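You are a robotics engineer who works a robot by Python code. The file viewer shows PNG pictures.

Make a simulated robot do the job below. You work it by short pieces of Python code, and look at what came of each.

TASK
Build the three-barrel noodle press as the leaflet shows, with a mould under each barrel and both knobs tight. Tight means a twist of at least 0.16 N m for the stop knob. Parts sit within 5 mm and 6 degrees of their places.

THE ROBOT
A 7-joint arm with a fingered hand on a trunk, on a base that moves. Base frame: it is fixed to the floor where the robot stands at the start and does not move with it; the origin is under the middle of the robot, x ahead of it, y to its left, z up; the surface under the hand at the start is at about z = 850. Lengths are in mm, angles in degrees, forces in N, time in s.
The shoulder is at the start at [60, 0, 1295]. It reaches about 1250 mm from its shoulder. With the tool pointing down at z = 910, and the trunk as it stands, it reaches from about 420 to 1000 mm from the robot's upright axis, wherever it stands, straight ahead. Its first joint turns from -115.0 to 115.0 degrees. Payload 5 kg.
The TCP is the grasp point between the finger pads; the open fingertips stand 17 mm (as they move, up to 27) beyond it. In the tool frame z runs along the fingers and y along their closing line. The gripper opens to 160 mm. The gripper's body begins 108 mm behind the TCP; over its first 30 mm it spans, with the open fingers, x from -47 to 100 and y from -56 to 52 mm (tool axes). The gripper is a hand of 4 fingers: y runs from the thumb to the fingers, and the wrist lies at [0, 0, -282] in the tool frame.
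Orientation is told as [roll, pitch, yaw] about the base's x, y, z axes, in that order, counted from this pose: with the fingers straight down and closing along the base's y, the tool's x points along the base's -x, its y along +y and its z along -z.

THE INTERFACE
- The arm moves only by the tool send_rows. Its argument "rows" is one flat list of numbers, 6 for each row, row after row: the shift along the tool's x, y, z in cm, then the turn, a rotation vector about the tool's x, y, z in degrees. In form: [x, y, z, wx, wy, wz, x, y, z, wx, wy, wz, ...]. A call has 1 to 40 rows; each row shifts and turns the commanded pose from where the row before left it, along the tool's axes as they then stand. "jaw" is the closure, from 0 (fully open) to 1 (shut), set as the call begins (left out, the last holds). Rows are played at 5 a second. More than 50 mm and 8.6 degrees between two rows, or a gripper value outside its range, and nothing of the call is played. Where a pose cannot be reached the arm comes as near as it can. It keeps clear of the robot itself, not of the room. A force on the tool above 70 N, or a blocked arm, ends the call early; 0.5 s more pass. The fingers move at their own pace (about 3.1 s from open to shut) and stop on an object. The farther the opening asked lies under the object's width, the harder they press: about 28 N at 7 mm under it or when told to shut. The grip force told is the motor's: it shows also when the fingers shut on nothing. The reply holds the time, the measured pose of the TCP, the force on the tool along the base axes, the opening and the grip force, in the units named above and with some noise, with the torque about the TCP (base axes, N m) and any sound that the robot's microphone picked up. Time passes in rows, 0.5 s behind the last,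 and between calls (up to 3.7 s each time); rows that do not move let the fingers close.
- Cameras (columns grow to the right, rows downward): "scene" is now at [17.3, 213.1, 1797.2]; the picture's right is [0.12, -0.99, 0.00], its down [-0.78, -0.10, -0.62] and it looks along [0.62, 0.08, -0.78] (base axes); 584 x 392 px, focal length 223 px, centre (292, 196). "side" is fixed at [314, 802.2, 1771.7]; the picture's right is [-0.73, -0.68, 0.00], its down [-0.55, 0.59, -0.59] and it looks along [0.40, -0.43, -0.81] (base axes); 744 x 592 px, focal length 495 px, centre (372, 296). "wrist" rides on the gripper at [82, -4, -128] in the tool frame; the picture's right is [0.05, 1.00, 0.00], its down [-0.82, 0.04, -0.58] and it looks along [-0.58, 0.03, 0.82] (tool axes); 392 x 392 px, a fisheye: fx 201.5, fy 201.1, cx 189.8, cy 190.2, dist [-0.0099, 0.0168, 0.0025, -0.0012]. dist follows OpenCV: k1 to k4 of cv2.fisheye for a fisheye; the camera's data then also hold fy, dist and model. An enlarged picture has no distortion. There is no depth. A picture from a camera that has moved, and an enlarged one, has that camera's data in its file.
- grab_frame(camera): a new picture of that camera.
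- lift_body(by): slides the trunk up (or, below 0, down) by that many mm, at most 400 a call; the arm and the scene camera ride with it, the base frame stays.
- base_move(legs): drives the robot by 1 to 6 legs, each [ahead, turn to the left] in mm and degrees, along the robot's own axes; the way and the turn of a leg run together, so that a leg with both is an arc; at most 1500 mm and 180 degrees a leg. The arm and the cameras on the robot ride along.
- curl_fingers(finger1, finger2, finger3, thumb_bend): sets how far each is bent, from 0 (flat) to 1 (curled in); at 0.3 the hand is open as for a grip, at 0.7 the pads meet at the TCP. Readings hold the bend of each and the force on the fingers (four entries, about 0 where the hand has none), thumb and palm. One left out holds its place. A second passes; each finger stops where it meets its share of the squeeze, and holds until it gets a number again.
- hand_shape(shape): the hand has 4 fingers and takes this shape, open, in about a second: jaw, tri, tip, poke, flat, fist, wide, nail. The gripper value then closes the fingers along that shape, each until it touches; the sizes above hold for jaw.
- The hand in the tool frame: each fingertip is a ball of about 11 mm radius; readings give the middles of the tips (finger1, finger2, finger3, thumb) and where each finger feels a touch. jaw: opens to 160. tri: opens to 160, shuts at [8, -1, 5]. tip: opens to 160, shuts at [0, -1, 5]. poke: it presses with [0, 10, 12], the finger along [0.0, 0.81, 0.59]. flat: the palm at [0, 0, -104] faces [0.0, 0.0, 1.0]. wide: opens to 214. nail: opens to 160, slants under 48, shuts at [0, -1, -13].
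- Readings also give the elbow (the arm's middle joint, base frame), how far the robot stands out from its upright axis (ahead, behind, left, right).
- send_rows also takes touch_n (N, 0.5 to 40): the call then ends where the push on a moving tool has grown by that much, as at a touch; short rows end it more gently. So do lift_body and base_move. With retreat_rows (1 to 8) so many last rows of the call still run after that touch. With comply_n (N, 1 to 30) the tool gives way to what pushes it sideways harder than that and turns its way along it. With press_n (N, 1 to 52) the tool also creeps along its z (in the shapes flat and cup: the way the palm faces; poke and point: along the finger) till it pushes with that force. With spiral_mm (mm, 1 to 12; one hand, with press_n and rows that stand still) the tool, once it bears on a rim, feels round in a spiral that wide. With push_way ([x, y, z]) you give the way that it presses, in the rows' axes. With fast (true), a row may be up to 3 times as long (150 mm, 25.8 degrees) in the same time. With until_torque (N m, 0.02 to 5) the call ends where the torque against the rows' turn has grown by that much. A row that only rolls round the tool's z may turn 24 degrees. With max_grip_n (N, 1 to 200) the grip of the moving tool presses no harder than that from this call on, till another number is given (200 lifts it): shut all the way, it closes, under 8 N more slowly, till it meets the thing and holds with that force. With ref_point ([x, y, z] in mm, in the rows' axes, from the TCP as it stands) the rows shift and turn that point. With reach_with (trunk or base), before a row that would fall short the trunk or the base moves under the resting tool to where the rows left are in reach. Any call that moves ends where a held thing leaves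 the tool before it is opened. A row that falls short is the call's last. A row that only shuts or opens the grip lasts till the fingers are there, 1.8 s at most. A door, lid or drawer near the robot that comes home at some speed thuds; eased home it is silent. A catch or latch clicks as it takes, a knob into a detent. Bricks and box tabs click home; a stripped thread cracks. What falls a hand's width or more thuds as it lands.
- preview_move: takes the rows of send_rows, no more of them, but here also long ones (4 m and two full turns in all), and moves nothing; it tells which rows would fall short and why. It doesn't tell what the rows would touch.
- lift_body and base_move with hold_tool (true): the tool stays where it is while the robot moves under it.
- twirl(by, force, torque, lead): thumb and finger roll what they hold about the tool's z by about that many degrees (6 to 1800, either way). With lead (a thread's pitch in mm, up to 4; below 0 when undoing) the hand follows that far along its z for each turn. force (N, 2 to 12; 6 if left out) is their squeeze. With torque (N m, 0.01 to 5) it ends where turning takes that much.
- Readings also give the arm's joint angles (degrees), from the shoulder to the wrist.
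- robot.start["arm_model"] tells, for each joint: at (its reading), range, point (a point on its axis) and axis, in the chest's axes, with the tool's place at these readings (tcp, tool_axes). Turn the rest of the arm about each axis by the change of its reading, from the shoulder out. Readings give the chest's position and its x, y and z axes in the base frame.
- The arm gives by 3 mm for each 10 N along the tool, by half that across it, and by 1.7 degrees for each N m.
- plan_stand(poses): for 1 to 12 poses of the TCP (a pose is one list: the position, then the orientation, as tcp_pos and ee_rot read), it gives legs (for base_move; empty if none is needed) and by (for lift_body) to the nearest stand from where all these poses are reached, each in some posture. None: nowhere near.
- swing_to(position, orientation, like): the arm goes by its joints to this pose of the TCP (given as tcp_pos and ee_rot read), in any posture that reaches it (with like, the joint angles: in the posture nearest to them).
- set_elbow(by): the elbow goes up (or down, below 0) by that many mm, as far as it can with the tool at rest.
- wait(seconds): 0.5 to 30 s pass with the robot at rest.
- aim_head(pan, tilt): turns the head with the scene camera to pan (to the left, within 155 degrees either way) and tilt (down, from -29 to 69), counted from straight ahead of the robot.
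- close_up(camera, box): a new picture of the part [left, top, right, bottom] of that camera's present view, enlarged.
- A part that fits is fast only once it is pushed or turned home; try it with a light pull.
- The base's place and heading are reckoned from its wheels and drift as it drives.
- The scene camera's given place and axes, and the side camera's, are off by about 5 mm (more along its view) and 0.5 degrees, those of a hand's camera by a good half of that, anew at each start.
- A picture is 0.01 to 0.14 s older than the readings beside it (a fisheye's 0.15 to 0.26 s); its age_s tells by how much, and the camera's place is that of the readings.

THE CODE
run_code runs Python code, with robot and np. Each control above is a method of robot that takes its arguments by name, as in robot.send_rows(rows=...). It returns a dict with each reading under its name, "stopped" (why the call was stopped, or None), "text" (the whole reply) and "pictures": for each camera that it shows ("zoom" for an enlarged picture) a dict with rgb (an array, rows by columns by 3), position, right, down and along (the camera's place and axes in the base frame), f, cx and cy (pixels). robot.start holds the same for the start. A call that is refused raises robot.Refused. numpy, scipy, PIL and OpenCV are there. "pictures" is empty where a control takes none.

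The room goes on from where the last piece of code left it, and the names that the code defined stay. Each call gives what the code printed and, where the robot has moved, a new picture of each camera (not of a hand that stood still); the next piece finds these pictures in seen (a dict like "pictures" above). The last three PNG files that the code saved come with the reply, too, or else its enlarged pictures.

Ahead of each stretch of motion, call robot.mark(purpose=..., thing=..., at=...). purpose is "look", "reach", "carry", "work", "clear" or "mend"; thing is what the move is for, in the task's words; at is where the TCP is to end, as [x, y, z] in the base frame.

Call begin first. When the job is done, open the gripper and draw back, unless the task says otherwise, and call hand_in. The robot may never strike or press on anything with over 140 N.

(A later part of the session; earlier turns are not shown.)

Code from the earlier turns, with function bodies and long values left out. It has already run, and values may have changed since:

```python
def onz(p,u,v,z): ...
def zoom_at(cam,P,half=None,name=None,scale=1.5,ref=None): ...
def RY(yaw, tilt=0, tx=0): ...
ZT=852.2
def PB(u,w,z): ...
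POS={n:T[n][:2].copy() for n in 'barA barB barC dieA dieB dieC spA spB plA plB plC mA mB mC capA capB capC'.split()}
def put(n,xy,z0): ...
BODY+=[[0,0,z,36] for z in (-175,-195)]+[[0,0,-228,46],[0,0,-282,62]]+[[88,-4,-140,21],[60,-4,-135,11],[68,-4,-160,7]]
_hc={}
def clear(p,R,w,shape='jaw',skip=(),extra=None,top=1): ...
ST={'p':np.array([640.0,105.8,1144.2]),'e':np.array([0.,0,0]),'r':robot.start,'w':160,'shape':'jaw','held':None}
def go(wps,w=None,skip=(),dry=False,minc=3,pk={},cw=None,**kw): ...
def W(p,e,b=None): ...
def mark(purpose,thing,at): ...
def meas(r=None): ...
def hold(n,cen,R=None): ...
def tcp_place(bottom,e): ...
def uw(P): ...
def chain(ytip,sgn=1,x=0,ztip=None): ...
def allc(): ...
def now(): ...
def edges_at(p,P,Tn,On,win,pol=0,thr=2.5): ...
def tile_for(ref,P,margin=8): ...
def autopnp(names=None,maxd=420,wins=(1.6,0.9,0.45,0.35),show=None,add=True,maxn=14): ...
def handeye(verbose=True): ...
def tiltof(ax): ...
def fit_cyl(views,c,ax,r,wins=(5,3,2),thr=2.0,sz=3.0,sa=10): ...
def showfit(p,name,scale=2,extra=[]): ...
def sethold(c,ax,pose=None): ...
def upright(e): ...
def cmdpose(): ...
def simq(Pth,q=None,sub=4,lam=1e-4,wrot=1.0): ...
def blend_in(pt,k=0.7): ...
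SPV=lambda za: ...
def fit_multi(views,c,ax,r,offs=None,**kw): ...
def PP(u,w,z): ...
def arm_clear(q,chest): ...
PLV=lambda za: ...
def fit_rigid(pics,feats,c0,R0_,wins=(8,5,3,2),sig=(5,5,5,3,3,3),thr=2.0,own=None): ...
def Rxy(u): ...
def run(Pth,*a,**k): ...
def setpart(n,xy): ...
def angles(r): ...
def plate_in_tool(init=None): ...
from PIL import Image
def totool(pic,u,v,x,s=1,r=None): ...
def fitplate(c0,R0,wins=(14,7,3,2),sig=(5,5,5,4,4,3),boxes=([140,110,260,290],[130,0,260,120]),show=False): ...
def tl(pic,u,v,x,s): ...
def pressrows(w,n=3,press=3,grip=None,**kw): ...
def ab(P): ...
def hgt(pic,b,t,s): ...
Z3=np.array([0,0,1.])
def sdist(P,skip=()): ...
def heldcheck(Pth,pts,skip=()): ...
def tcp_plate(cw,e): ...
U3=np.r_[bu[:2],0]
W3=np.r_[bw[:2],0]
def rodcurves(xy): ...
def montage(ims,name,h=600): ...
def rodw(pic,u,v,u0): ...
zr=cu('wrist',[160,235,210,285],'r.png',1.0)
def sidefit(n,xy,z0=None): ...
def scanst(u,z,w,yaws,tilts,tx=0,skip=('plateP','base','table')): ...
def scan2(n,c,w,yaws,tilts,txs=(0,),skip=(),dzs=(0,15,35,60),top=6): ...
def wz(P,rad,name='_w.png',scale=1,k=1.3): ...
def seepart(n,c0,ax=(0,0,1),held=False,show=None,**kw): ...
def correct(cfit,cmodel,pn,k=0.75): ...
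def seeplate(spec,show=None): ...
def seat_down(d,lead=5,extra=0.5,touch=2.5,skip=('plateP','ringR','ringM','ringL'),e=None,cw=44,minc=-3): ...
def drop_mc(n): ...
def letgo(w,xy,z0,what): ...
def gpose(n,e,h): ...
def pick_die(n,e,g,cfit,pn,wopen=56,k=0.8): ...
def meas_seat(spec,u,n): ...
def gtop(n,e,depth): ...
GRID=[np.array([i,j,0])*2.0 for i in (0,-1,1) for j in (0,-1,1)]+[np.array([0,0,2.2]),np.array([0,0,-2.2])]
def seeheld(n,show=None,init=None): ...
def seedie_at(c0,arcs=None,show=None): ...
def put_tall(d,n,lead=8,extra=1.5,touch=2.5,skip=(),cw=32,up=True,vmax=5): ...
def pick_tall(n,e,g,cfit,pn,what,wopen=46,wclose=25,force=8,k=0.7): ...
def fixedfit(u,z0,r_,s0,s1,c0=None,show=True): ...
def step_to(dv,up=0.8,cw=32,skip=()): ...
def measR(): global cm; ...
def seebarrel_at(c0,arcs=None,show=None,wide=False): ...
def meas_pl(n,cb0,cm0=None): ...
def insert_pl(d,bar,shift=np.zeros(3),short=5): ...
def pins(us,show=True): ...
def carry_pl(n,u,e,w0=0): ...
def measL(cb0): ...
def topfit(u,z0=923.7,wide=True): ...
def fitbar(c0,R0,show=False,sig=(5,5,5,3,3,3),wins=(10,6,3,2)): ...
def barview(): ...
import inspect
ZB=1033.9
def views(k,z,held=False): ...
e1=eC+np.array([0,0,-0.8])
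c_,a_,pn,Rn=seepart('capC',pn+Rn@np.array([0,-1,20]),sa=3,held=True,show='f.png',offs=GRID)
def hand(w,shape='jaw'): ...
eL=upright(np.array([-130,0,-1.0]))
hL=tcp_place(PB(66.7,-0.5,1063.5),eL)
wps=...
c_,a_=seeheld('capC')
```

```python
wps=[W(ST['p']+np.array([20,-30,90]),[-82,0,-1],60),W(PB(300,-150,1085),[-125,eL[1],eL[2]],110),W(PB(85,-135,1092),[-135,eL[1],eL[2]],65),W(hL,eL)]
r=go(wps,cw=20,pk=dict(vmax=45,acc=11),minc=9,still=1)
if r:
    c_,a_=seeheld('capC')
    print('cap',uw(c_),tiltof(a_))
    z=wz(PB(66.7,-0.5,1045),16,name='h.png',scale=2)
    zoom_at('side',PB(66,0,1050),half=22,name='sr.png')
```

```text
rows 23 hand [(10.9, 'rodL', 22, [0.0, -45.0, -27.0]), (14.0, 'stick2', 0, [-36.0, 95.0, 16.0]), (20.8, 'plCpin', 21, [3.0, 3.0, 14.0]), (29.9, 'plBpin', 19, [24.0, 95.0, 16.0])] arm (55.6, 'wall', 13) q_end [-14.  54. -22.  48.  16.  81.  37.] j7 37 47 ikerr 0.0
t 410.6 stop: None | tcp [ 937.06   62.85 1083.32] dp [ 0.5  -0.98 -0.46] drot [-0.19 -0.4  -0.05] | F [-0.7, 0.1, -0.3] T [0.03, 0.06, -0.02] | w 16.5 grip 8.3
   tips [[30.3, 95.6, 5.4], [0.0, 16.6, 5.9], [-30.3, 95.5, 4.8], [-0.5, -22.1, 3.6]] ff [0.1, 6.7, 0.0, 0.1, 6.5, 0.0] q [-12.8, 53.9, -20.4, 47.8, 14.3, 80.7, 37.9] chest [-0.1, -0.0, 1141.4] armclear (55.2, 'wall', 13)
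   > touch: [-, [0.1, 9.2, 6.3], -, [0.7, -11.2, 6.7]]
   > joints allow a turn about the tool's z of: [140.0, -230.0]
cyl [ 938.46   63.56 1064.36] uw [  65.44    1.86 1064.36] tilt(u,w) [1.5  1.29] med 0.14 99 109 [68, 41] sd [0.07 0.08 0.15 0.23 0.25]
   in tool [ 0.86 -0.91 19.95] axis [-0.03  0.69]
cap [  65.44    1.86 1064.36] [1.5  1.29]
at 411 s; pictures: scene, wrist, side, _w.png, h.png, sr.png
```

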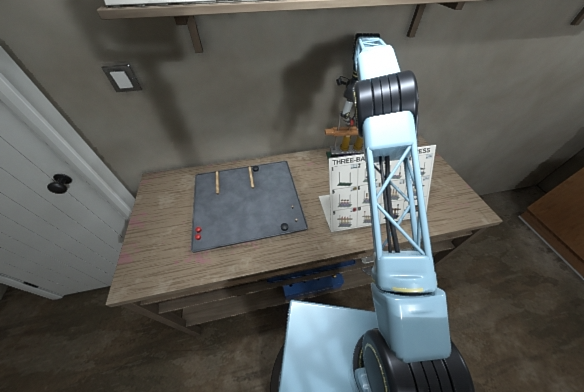

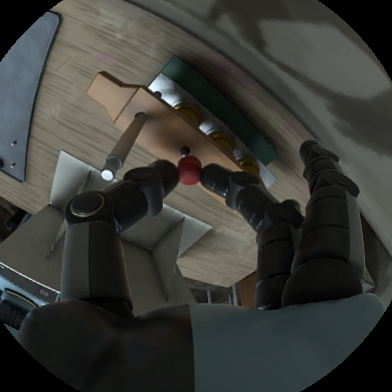

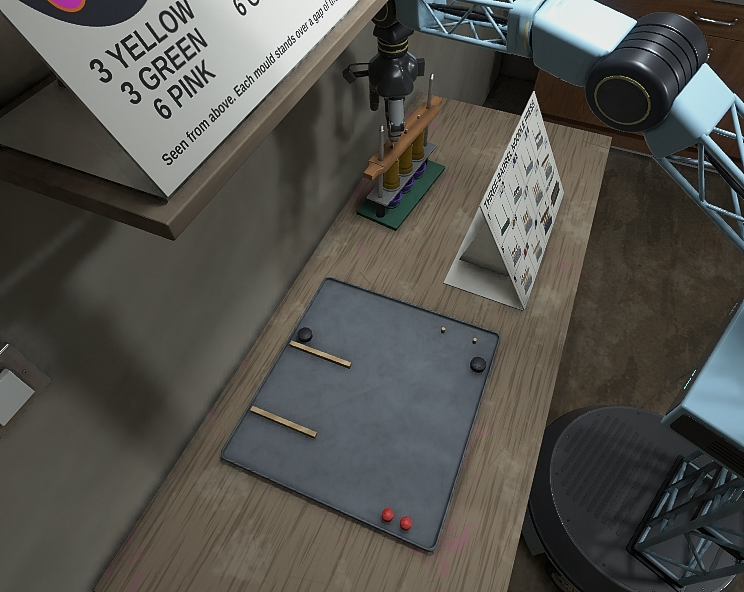

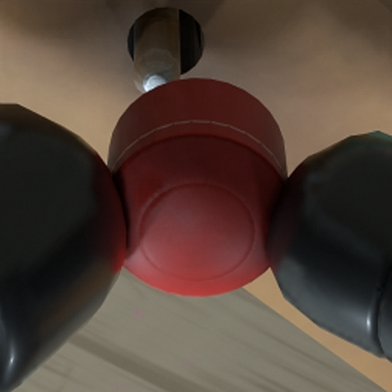

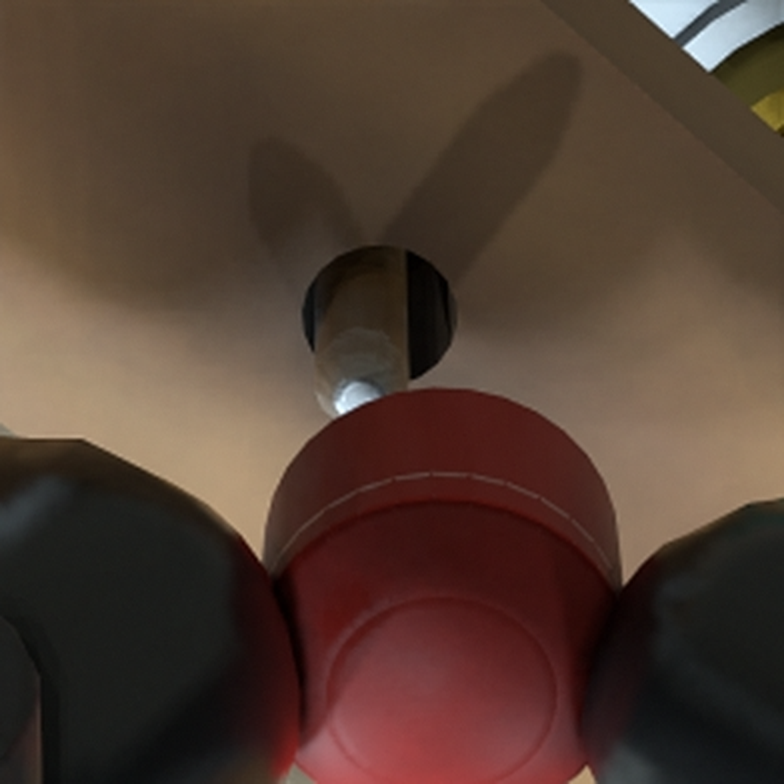

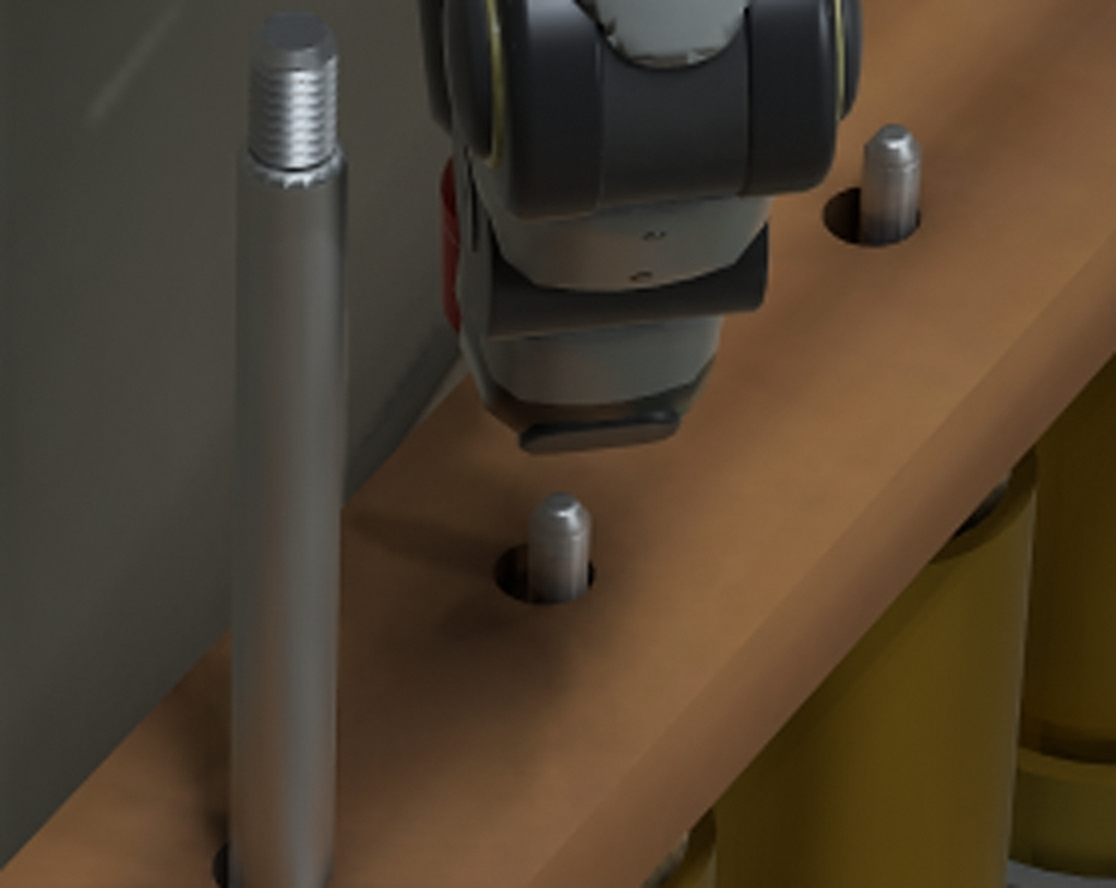

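```python
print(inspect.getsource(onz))
ch,_=fit_multi([(z,'c',0,4.91,[(-110,110)])],PB(66.2,0,ZB),(0,0,1),4.91,sa=0.01,sz=1.5,offs=GRID); showfit(z,'f.png',2)
for zz in (ZB+9.4,ch[2]+9.4): print(uw(onz(z,(358/2,398/2),zz)))
pt,Rt=autopnp(['rodL'],add=False) if False else (None,None)
zr=wz(PB(118.4,0,1128),9); cr,_=fit_multi([(zr,'c',0,3.0,'all')],PB(118.4,0,1128),(0,0,1),3,sa=0.01,sz=0.5,offs=GRID); showfit(zr,'g.png',1.5)
print(now()[0],meas()[0])
```

```text
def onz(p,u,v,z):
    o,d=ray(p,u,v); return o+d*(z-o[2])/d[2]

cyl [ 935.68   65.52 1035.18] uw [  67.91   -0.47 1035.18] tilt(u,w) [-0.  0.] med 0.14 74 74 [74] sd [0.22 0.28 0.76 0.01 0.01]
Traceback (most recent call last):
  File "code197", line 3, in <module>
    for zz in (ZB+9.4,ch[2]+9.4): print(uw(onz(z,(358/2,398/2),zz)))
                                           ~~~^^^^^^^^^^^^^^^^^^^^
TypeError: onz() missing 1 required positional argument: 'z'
at 411 s; pictures: f.png
```

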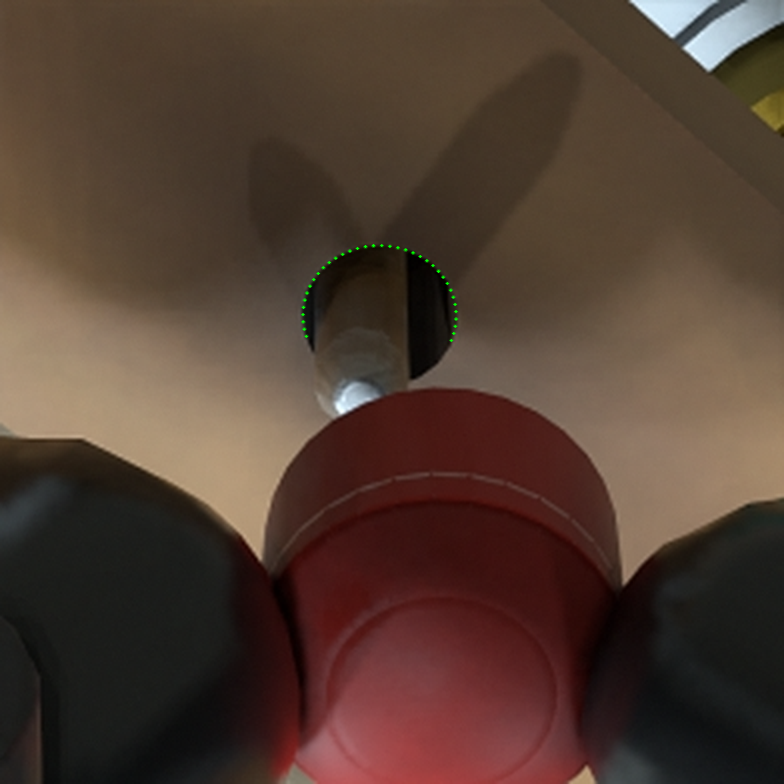

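```python
for zz in (ZB+9.3,ch[2]+9.3): print(uw(onz(z,358/2-.25,401/2-.25,zz)))
zr=wz(PB(118.4,0,1128),9); cr,_=fit_multi([(zr,'c',0,3.0,'all')],PB(118.4,0,1128),(0,0,1),3,sa=0.01,sz=0.5,offs=GRID); showfit(zr,'g.png',1.5)
print(now()[0],meas()[0])
zs=zoom_at('side',PB(66,0,1050),half=22,name='_t.png')
print(uw(onz(zs,544/1.5,573/1.5,ZB)),uw(onz(zs,561/1.5,499/1.5,ZB+9.3)))
```

```text
[  67.81   -2.7  1043.2 ]
[  68.25   -2.19 1044.48]
cyl [ 924.69  115.26 1126.83] uw [ 118.85   -1.29 1126.83] tilt(u,w) [-0. -0.] med 0.19 90 90 [90] sd [0.16 0.05 0.21 0.01 0.01]
[ 938.76   63.07 1084.34] [ 937.06   62.85 1083.32]
[  65.12    1.42 1033.9 ] [  65.07   -0.15 1043.2 ]
at 411 s; pictures: _w.png, g.png, _t.png
```

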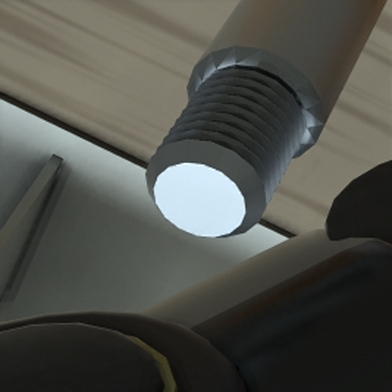

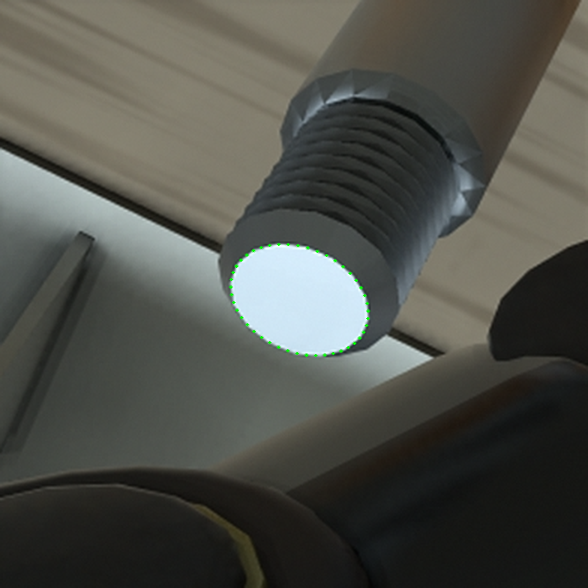

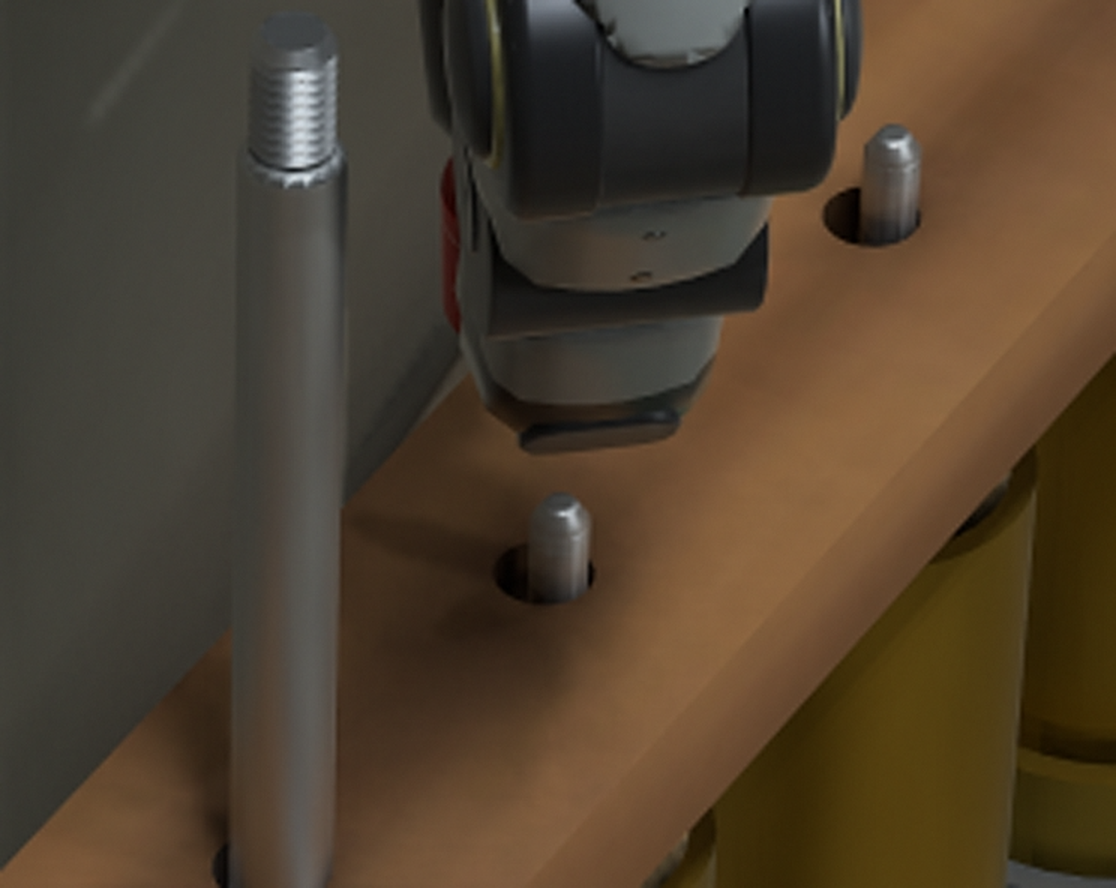

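```python
dv=2.6*U3-4.3*W3-Z3*17.5
e=ST['e'].copy()
r=go([W(ST['p']+dv*np.array([1,1,.6]),e,4),W(ST['p']+dv,e)],cw=20,pk=dict(vmax=6,acc=3),skip=('plCpin','plApin','plBpin'),minc=3,still=1)
c_,a_=seeheld('capC',show='f.png')
z=wz(PB(66.7,-0.5,1040),16,name='h.png',scale=2)
zr=wz(PB(118.4,0,1128),9); cr2,_=fit_multi([(zr,'c',0,3.0,'all')],PB(118.4,0,1128),(0,0,1),3,sa=0.01,sz=0.5,offs=GRID); showfit(zr,'g.png',1)
print(uw(c_),uw(cr2)-uw(cr))
```

```text
rows 5 hand [(10.7, 'wbar', 4, [3.0, 3.0, 14.0]), (11.0, 'rodL', 0, [0.0, -45.0, -27.0])] arm (56.5, 'wall', 13) q_end [-13.  53. -20.  51.  14.  78.  38.] j7 38 38 ikerr 0.0
t 411.9 stop: None | tcp [ 933.03   65.98 1066.33] dp [1.2  0.46 0.05] drot [-0.19 -0.4  -0.05] | F [0.6, 0.2, 0.7] T [0.0, 0.01, 0.0] | w 16.5 grip 8.1
   tips [[30.3, 95.6, 5.4], [0.0, 16.6, 5.9], [-30.3, 95.5, 4.8], [-0.5, -22.1, 3.6]] ff [0.1, 6.8, 0.1, 0.1, 6.5, 0.1] q [-13.9, 53.5, -21.6, 51.1, 15.4, 78.2, 37.2] chest [-0.1, 0.2, 1141.2] armclear (59.5, 'wall', 13)
   > touch: [-, [-0.5, 9.4, 6.0], -, [-0.2, -11.4, 6.2]]
   > joints allow a turn about the tool's z of: [150.0, -230.0]
cyl [ 934.44   65.49 1045.79] uw [  68.13   -1.69 1045.79] tilt(u,w) [2.38 0.9 ] med 0.18 105 109 [68, 41] sd [0.07 0.08 0.15 0.24 0.22]
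   in tool [ 0.91 -0.83 19.84] axis [ 0.34 -0.23]
cyl [ 925.71  116.79 1126.01] uw [ 120.15    0.01 1126.01] tilt(u,w) [-0. -0.] med 0.25 90 90 [90] sd [0.16 0.05 0.18 0.01 0.01]
[  68.13   -1.69 1045.79] [ 1.3   1.3  -0.81]
at 412 s; pictures: scene, wrist, side, h.png, _w.png, g.png
```

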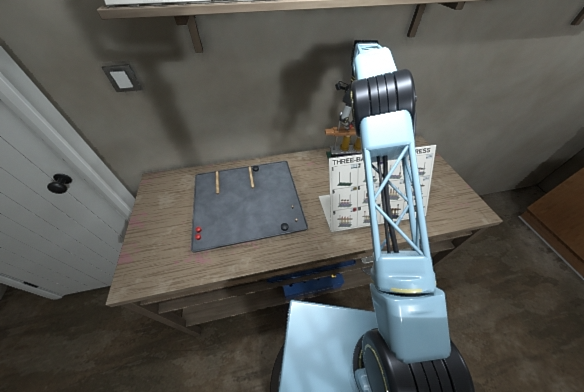

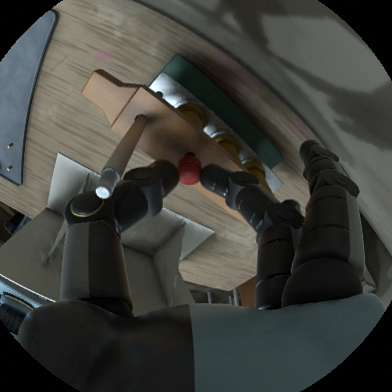

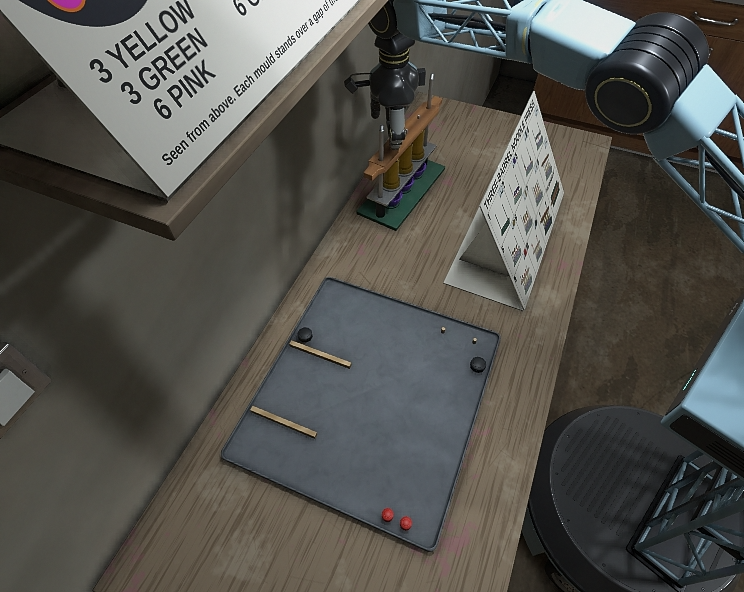

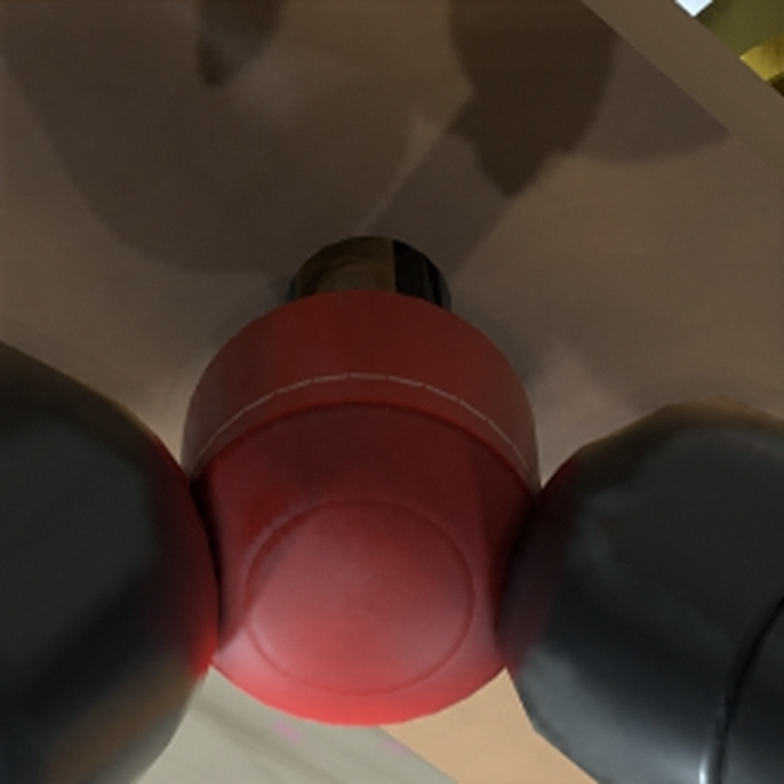

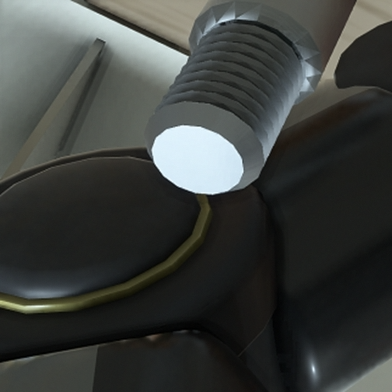

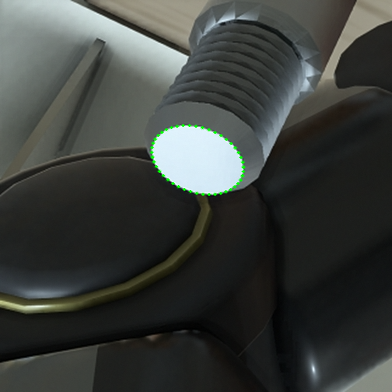

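```python
ch2,_=fit_multi([(z,'c',0,4.91,[(-65,65)])],ch+np.array([0.7,0.7,-0.8]),(0,0,1),4.91,sa=0.01,sz=0.05,offs=[np.array([x,y,0]) for x in(-1.5,0,1.5) for y in (-1.5,0,1.5)]); showfit(z,'f.png',2)
pin=PB(68.25,-2.19,1044.48)+(ch2-ch); print('pin',uw(pin),'cap',uw(c_),'d',uw(pin)-uw(c_))
```

```text
cyl [ 936.56   67.19 1034.38] uw [  69.37    0.73 1034.38] tilt(u,w) [-0.  0.] med 0.11 44 44 [44] sd [0.03 0.03 0.05 0.01 0.01]
pin [  69.71   -0.99 1043.68] cap [  68.13   -1.69 1045.79] d [ 1.58  0.7  -2.11]
at 412 s; pictures: f.png
```

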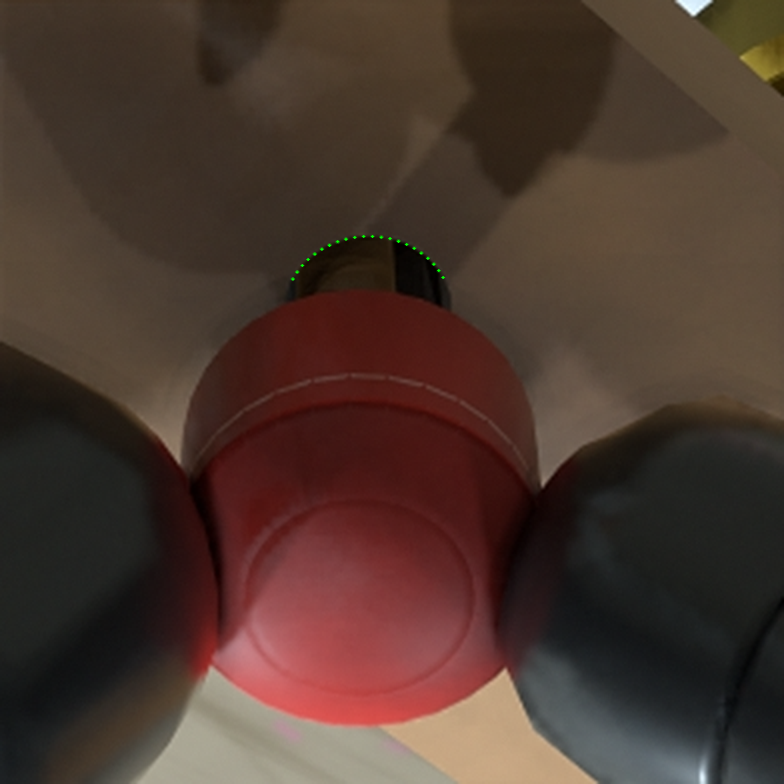

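```python
e1=ST['e']+np.array([0,-1.0,0]); dd=1.3*U3+0.5*W3-(RY(*e1)-RY(*ST['e']))@ST['hb']; p0=ST['p'].copy(); z0=meas()[0][2]
r=run([np.r_[p0+dd-Z3*k,e1] for k in (0.3,1.5,3,4.5,6,7.5,9,10.5,11.5,12.5)],touch_n=3)
print('down',z0-meas()[0][2]); c_,a_=seeheld('capC',show='f.png')
zoom_at('side',PB(66,0,1045),half=22,name='sr.png')
```

```text
t 414.7 stop: stopped in row 10: the force on the tool changed by as much as was asked; the commanded pose now lies on the row's line, as far along as the tool got | tcp [ 932.7    66.79 1053.83] dp [1.   0.46 0.05] drot [-0.2  -0.26  0.03] | F [-1.3, -0.6, 0.1] T [0.0, -0.02, 0.01] | w 16.9 grip 8.0
   tips [[30.3, 95.6, 5.4], [0.0, 16.6, 5.9], [-30.3, 95.5, 4.8], [-0.5, -22.1, 3.6]] ff [0.1, 7.6, 0.0, 0.0, 7.4, 0.0] q [-13.8, 53.3, -21.2, 52.8, 15.9, 76.0, 36.9] chest [-0.2, -0.0, 1141.2] armclear (62.9, 'wall', 13)
   > touch: [-, [-0.1, 9.1, 6.1], -, [0.6, -10.5, 6.4]]
   > joints allow a turn about the tool's z of: [150.0, -230.0]
   > heard: snap
   > stopped in row 10: the force on the tool changed by as much as was asked; the commanded pose now lies on the row's line, as far along as the tool got
down 12.498543649539897
cyl [ 933.14   65.75 1035.08] uw [  68.64   -2.91 1035.08] tilt(u,w) [-0.31 -1.12] med 0.17 104 108 [67, 41] sd [0.07 0.08 0.16 0.25 0.22]
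   in tool [ 0.79 -0.86 20.13] axis [-2.07  0.68]
at 415 s; pictures: scene, wrist, side, _w.png, f.png, sr.png
```

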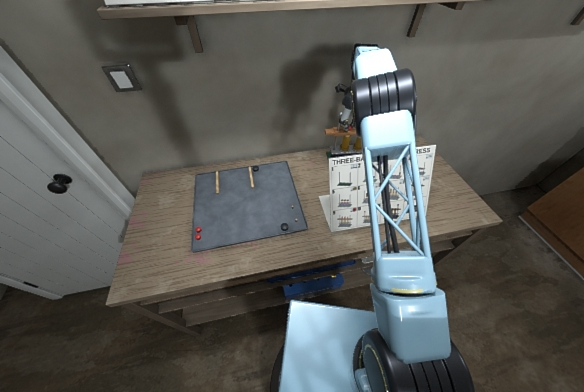

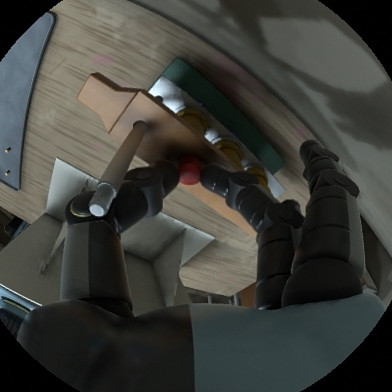

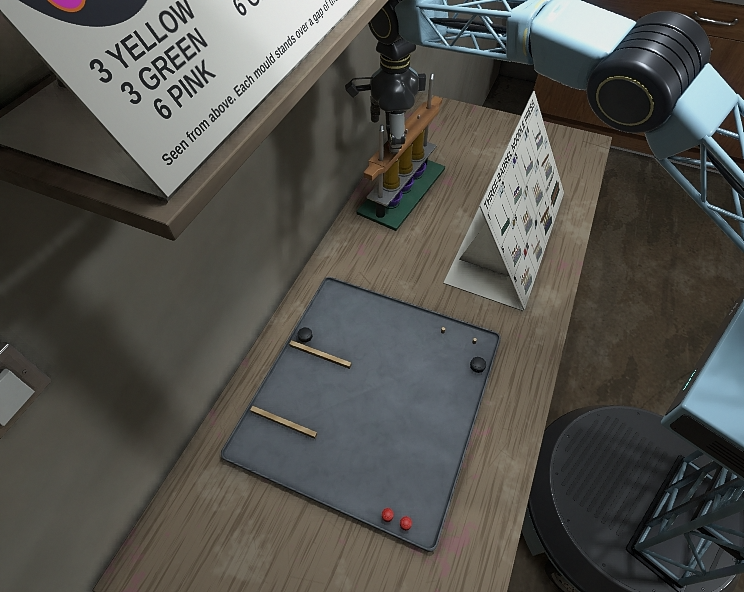

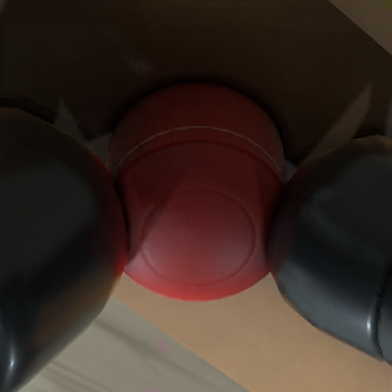

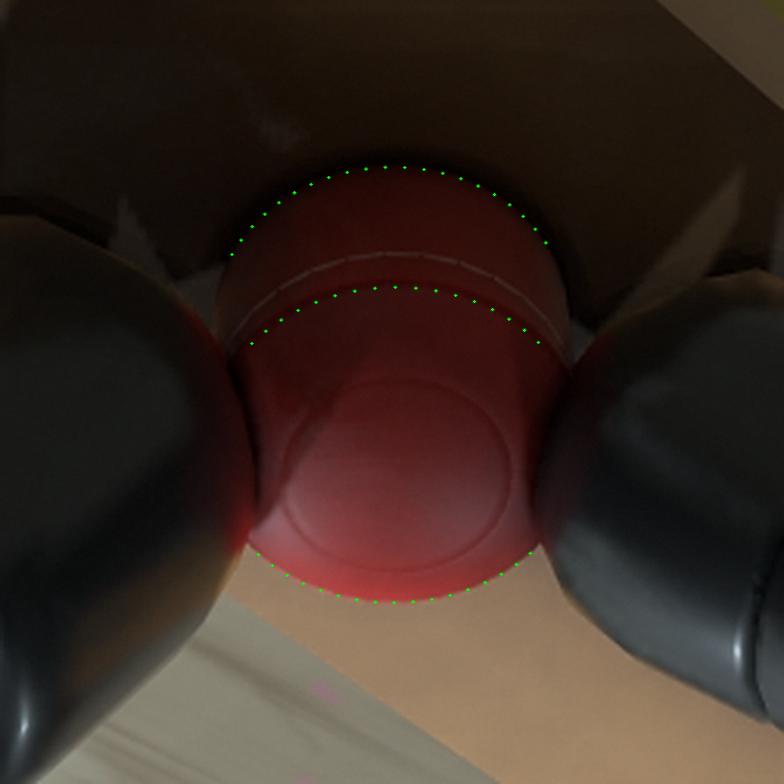

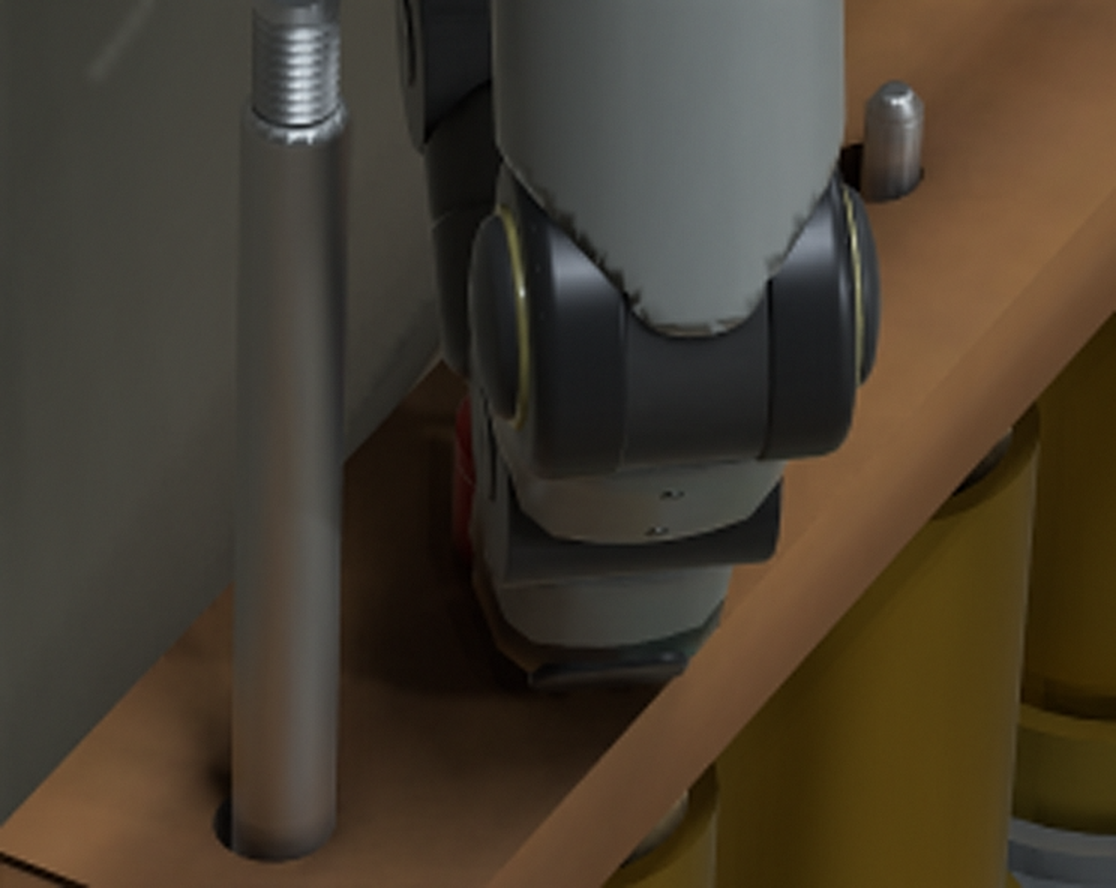

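```python
mark('work','red cap: press home and light pull',ST['p']-Z3*1)
e1=ST['e'].copy(); p0=ST['p'].copy()
r=run([np.r_[p0-Z3*k,e1] for k in (0.7,1.4,2.0)],touch_n=4)
zA=zoom_at('side',PB(85,0,1030),half=20,name='_t.png'); pA=ST['p'].copy()
r=run([np.r_[p0+Z3*k,e1] for k in (1.0,2.5)],still=2)
zB=zoom_at('side',PB(85,0,1030),half=20,name='_t.png')
montage([Image.fromarray(zA['rgb']),Image.fromarray(zB['rgb'])],'pull.png',592)
```

```text
t 415.6 stop: None | tcp [ 931.6    65.29 1053.93] dp [-0.1  -1.03  2.15] drot [-0.12 -0.32  0.03] | F [-0.3, -0.1, 3.1] T [0.01, -0.01, 0.0] | w 16.7 grip 8.4
   tips [[30.3, 95.6, 5.4], [0.0, 16.6, 5.9], [-30.3, 95.5, 4.8], [-0.5, -22.1, 3.6]] ff [0.1, 8.5, 0.1, 0.0, 8.4, 0.1] q [-13.8, 53.2, -21.2, 53.1, 15.9, 75.8, 36.8] chest [-0.5, -0.0, 1141.3] armclear (64.1, 'wall', 13)
   > touch: [-, [0.0, 8.5, 6.0], -, [-0.3, -10.4, 5.8]]
   > joints allow a turn about the tool's z of: [150.0, -230.0]
t 416.5 stop: None | tcp [ 932.7    64.49 1056.33] dp [ 1.   -1.84  0.05] drot [-0.2  -0.26  0.03] | F [0.8, 0.7, -0.5] T [0.02, 0.01, 0.02] | w 16.8 grip 7.8
   tips [[30.3, 95.6, 5.4], [0.0, 16.6, 5.9], [-30.3, 95.5, 4.8], [-0.5, -22.1, 3.6]] ff [0.0, 6.8, 0.0, 0.0, 6.8, 0.0] q [-13.8, 53.2, -21.2, 52.8, 15.8, 76.1, 36.8] chest [-0.1, -0.0, 1141.2] armclear (63.2, 'wall', 13)
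   > mean force: [-0.12, -0.22, -1.39]
   > touch: [-, [-0.3, 9.0, 7.2], -, [0.7, -11.0, 6.6]]
   > joints allow a turn about the tool's z of: [150.0, -230.0]
at 417 s; pictures: scene, wrist, side, _t.png, pull.png
```

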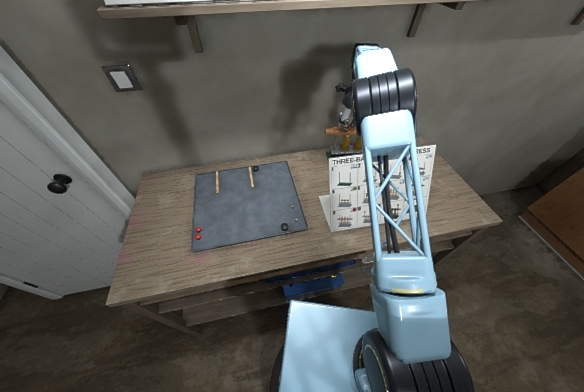

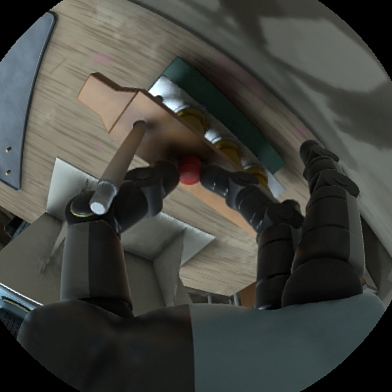

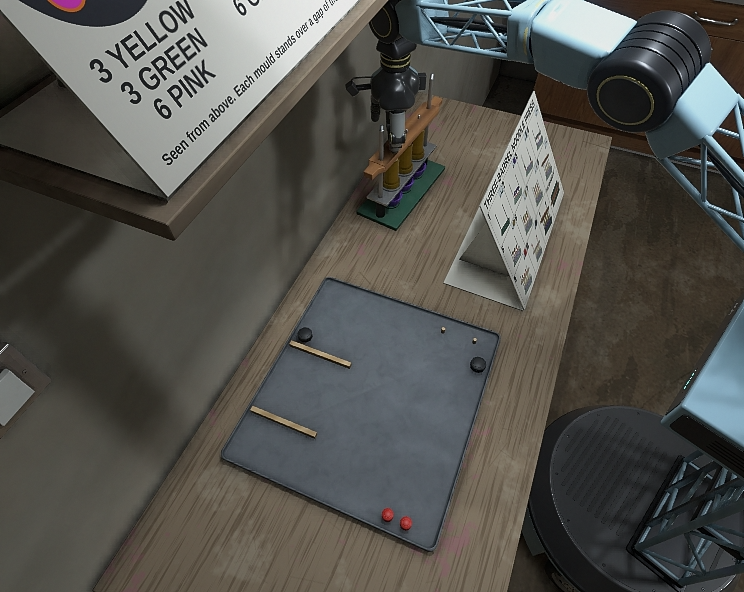

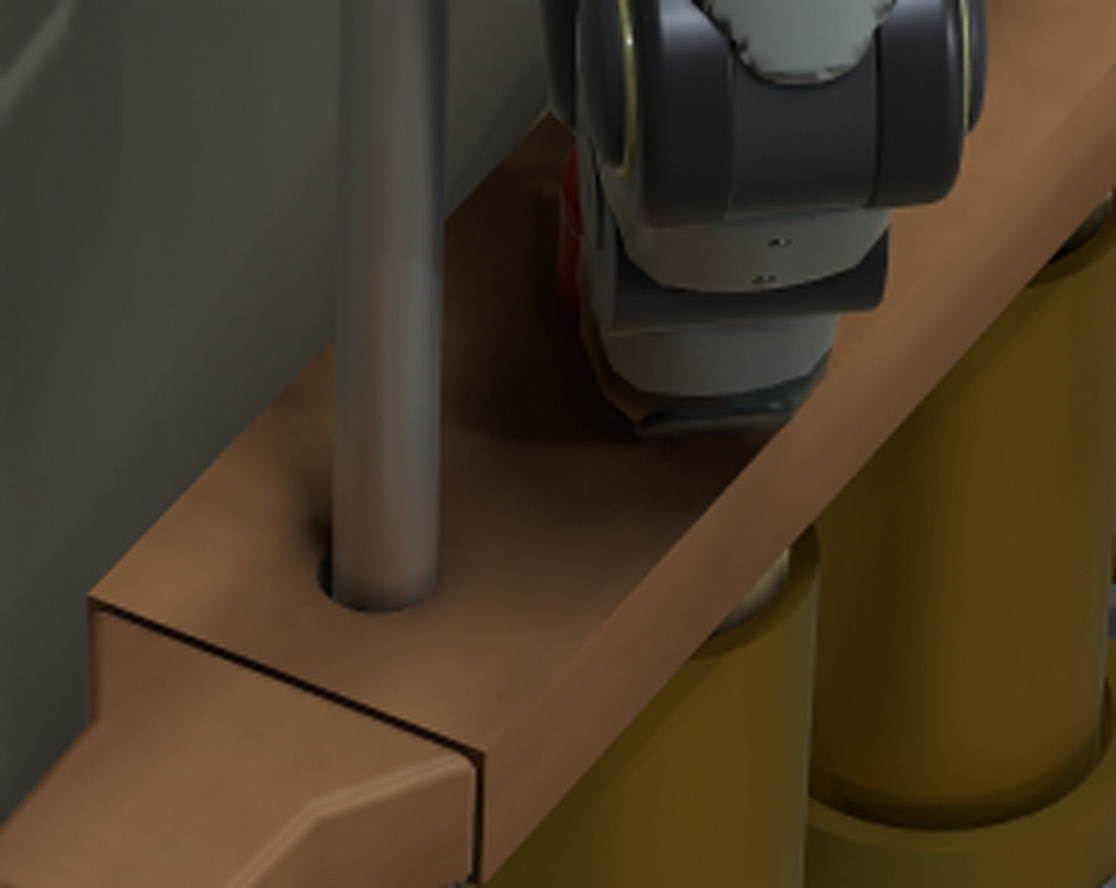

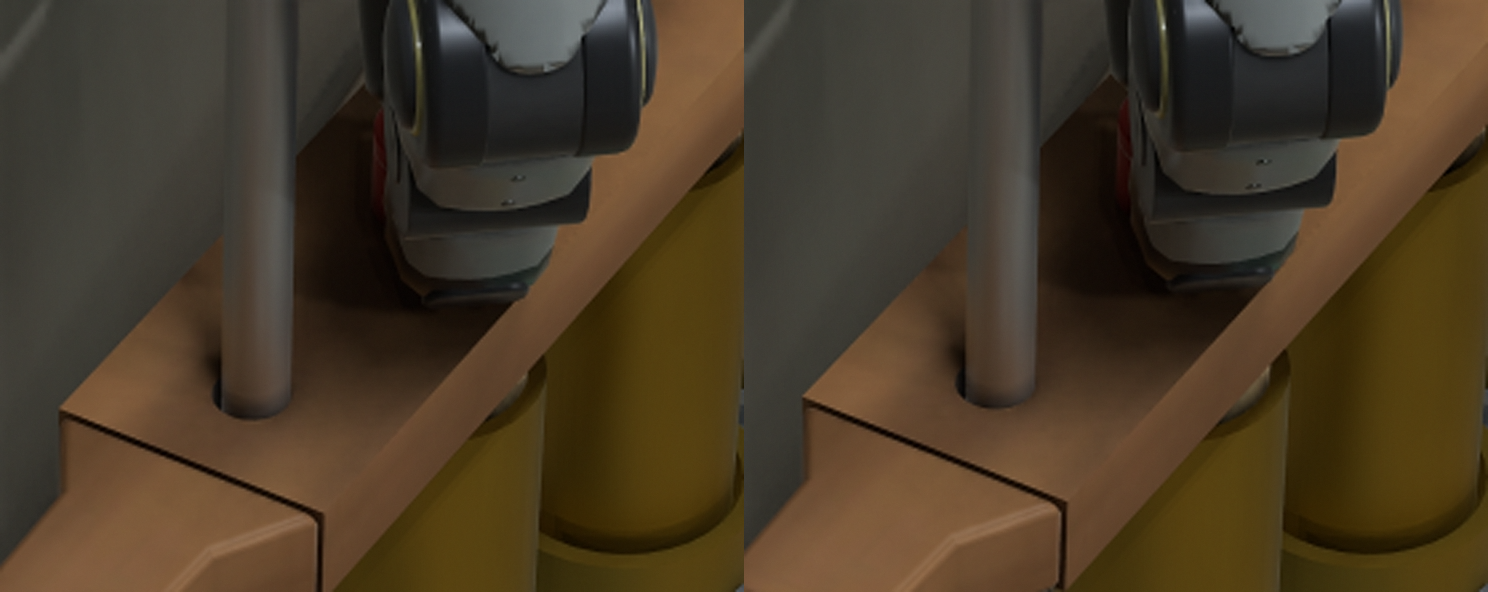

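```python
e1=ST['e'].copy()
r=run([np.r_[p0+Z3*0.4,e1]],quiet=True)
drop_mc('capC'); put('capC',PB(66.5,-0.5,0)[:2],ZB); ST['held']=None
mark('clear','red cap',p0+Z3*35)
r=run([np.r_[p0+Z3*0.6,e1]],w=27,quiet=True); print('opened',r['gripper_width'],r['finger forces'],r['fingertips'])
eB=np.array([-39,0,-1.4]); nin=np.array([np.sin(np.radians(51)),-np.cos(np.radians(51)),0])
gB=gpose('capB',eB,21.3)+nin*3.5; hB=gB+Z3*24
mark('reach','second red cap',gB)
wps=[W(ST['p']+Z3*36,e1,12),W(PB(80,-135,1095),[-135,0,-1],55),W(PB(300,-175,1085),[-110,0,-1],110),W(hB+np.array([25,-45,70]),[-45,0,-1.4],50),W(hB,eB)]
r=go(wps,pk=dict(vmax=45,acc=11),minc=6,skip=('capC','wbar','plCpin'),still=1)
if r:
    c_,a_,pn,Rn=seepart('capB',np.r_[POS['capB'],ZT],sa=0.3,offs=GRID,held=True)
    z=wz(np.r_[POS['capB'],ZT+8],40,name='h.png',scale=2.5)
    zoom_at('side',PB(0,0,1040),half=45,name='sr.png')
```

```text
opened 26.6 [0.0, 0.0, 0.1, 0.1, 0.1, 0.0] [[30.8, 117.7, -10.0], [0.6, 23.4, 6.5], [-30.1, 118.2, -9.8], [0.2, -26.5, 4.6]]
rows 24 hand [(13.9, 'capA', 23, [6.0, -26.0, 16.0]), (14.2, 'rodL', 0, [0.0, -47.0, -27.0]), (23.4, 'capB', 22, [6.0, 23.0, 18.0]), (34.6, 'plBpin', 3, [24.0, 95.0, 16.0])] arm (57.6, 'shelf', 8) q_end [-58.  44.   3.  91.  -3.  44.  12.] j7 12 38 ikerr 0.0001
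t 423.9 stop: None | tcp [430.09 641.47 895.41] dp [-1.37 -1.02 -2.09] drot [-0.28 -0.12 -0.17] | F [-0.5, 0.8, 0.2] T [0.0, 0.03, -0.01] | w 26.7 grip 0.0
   tips [[29.8, 123.8, -14.0], [-0.2, 23.2, 7.0], [-30.0, 124.2, -15.2], [0.2, -26.5, 4.6]] ff [0.1, 0.0, 0.0, 0.1, 0.1, 0.1] q [-57.5, 43.6, 3.6, 91.3, -4.5, 43.9, 12.3] chest [-0.1, 0.3, 1141.6] armclear (281.2, 'brh0', 5)
   > joints allow a turn about the tool's z of: [200.0, -220.0]
cyl [428.82 644.54 849.22] uw [ 736.59 -381.31  849.22] tilt(u,w) [-0.08  0.25] med 0.22 108 109 [68, 41] sd [0.09 0.07 0.22 0.16 0.19]
   in tool [ 4.5  -0.13 47.5 ] axis [-0.5   1.43]
at 424 s; pictures: scene, wrist, side, _w.png, h.png, sr.png
```

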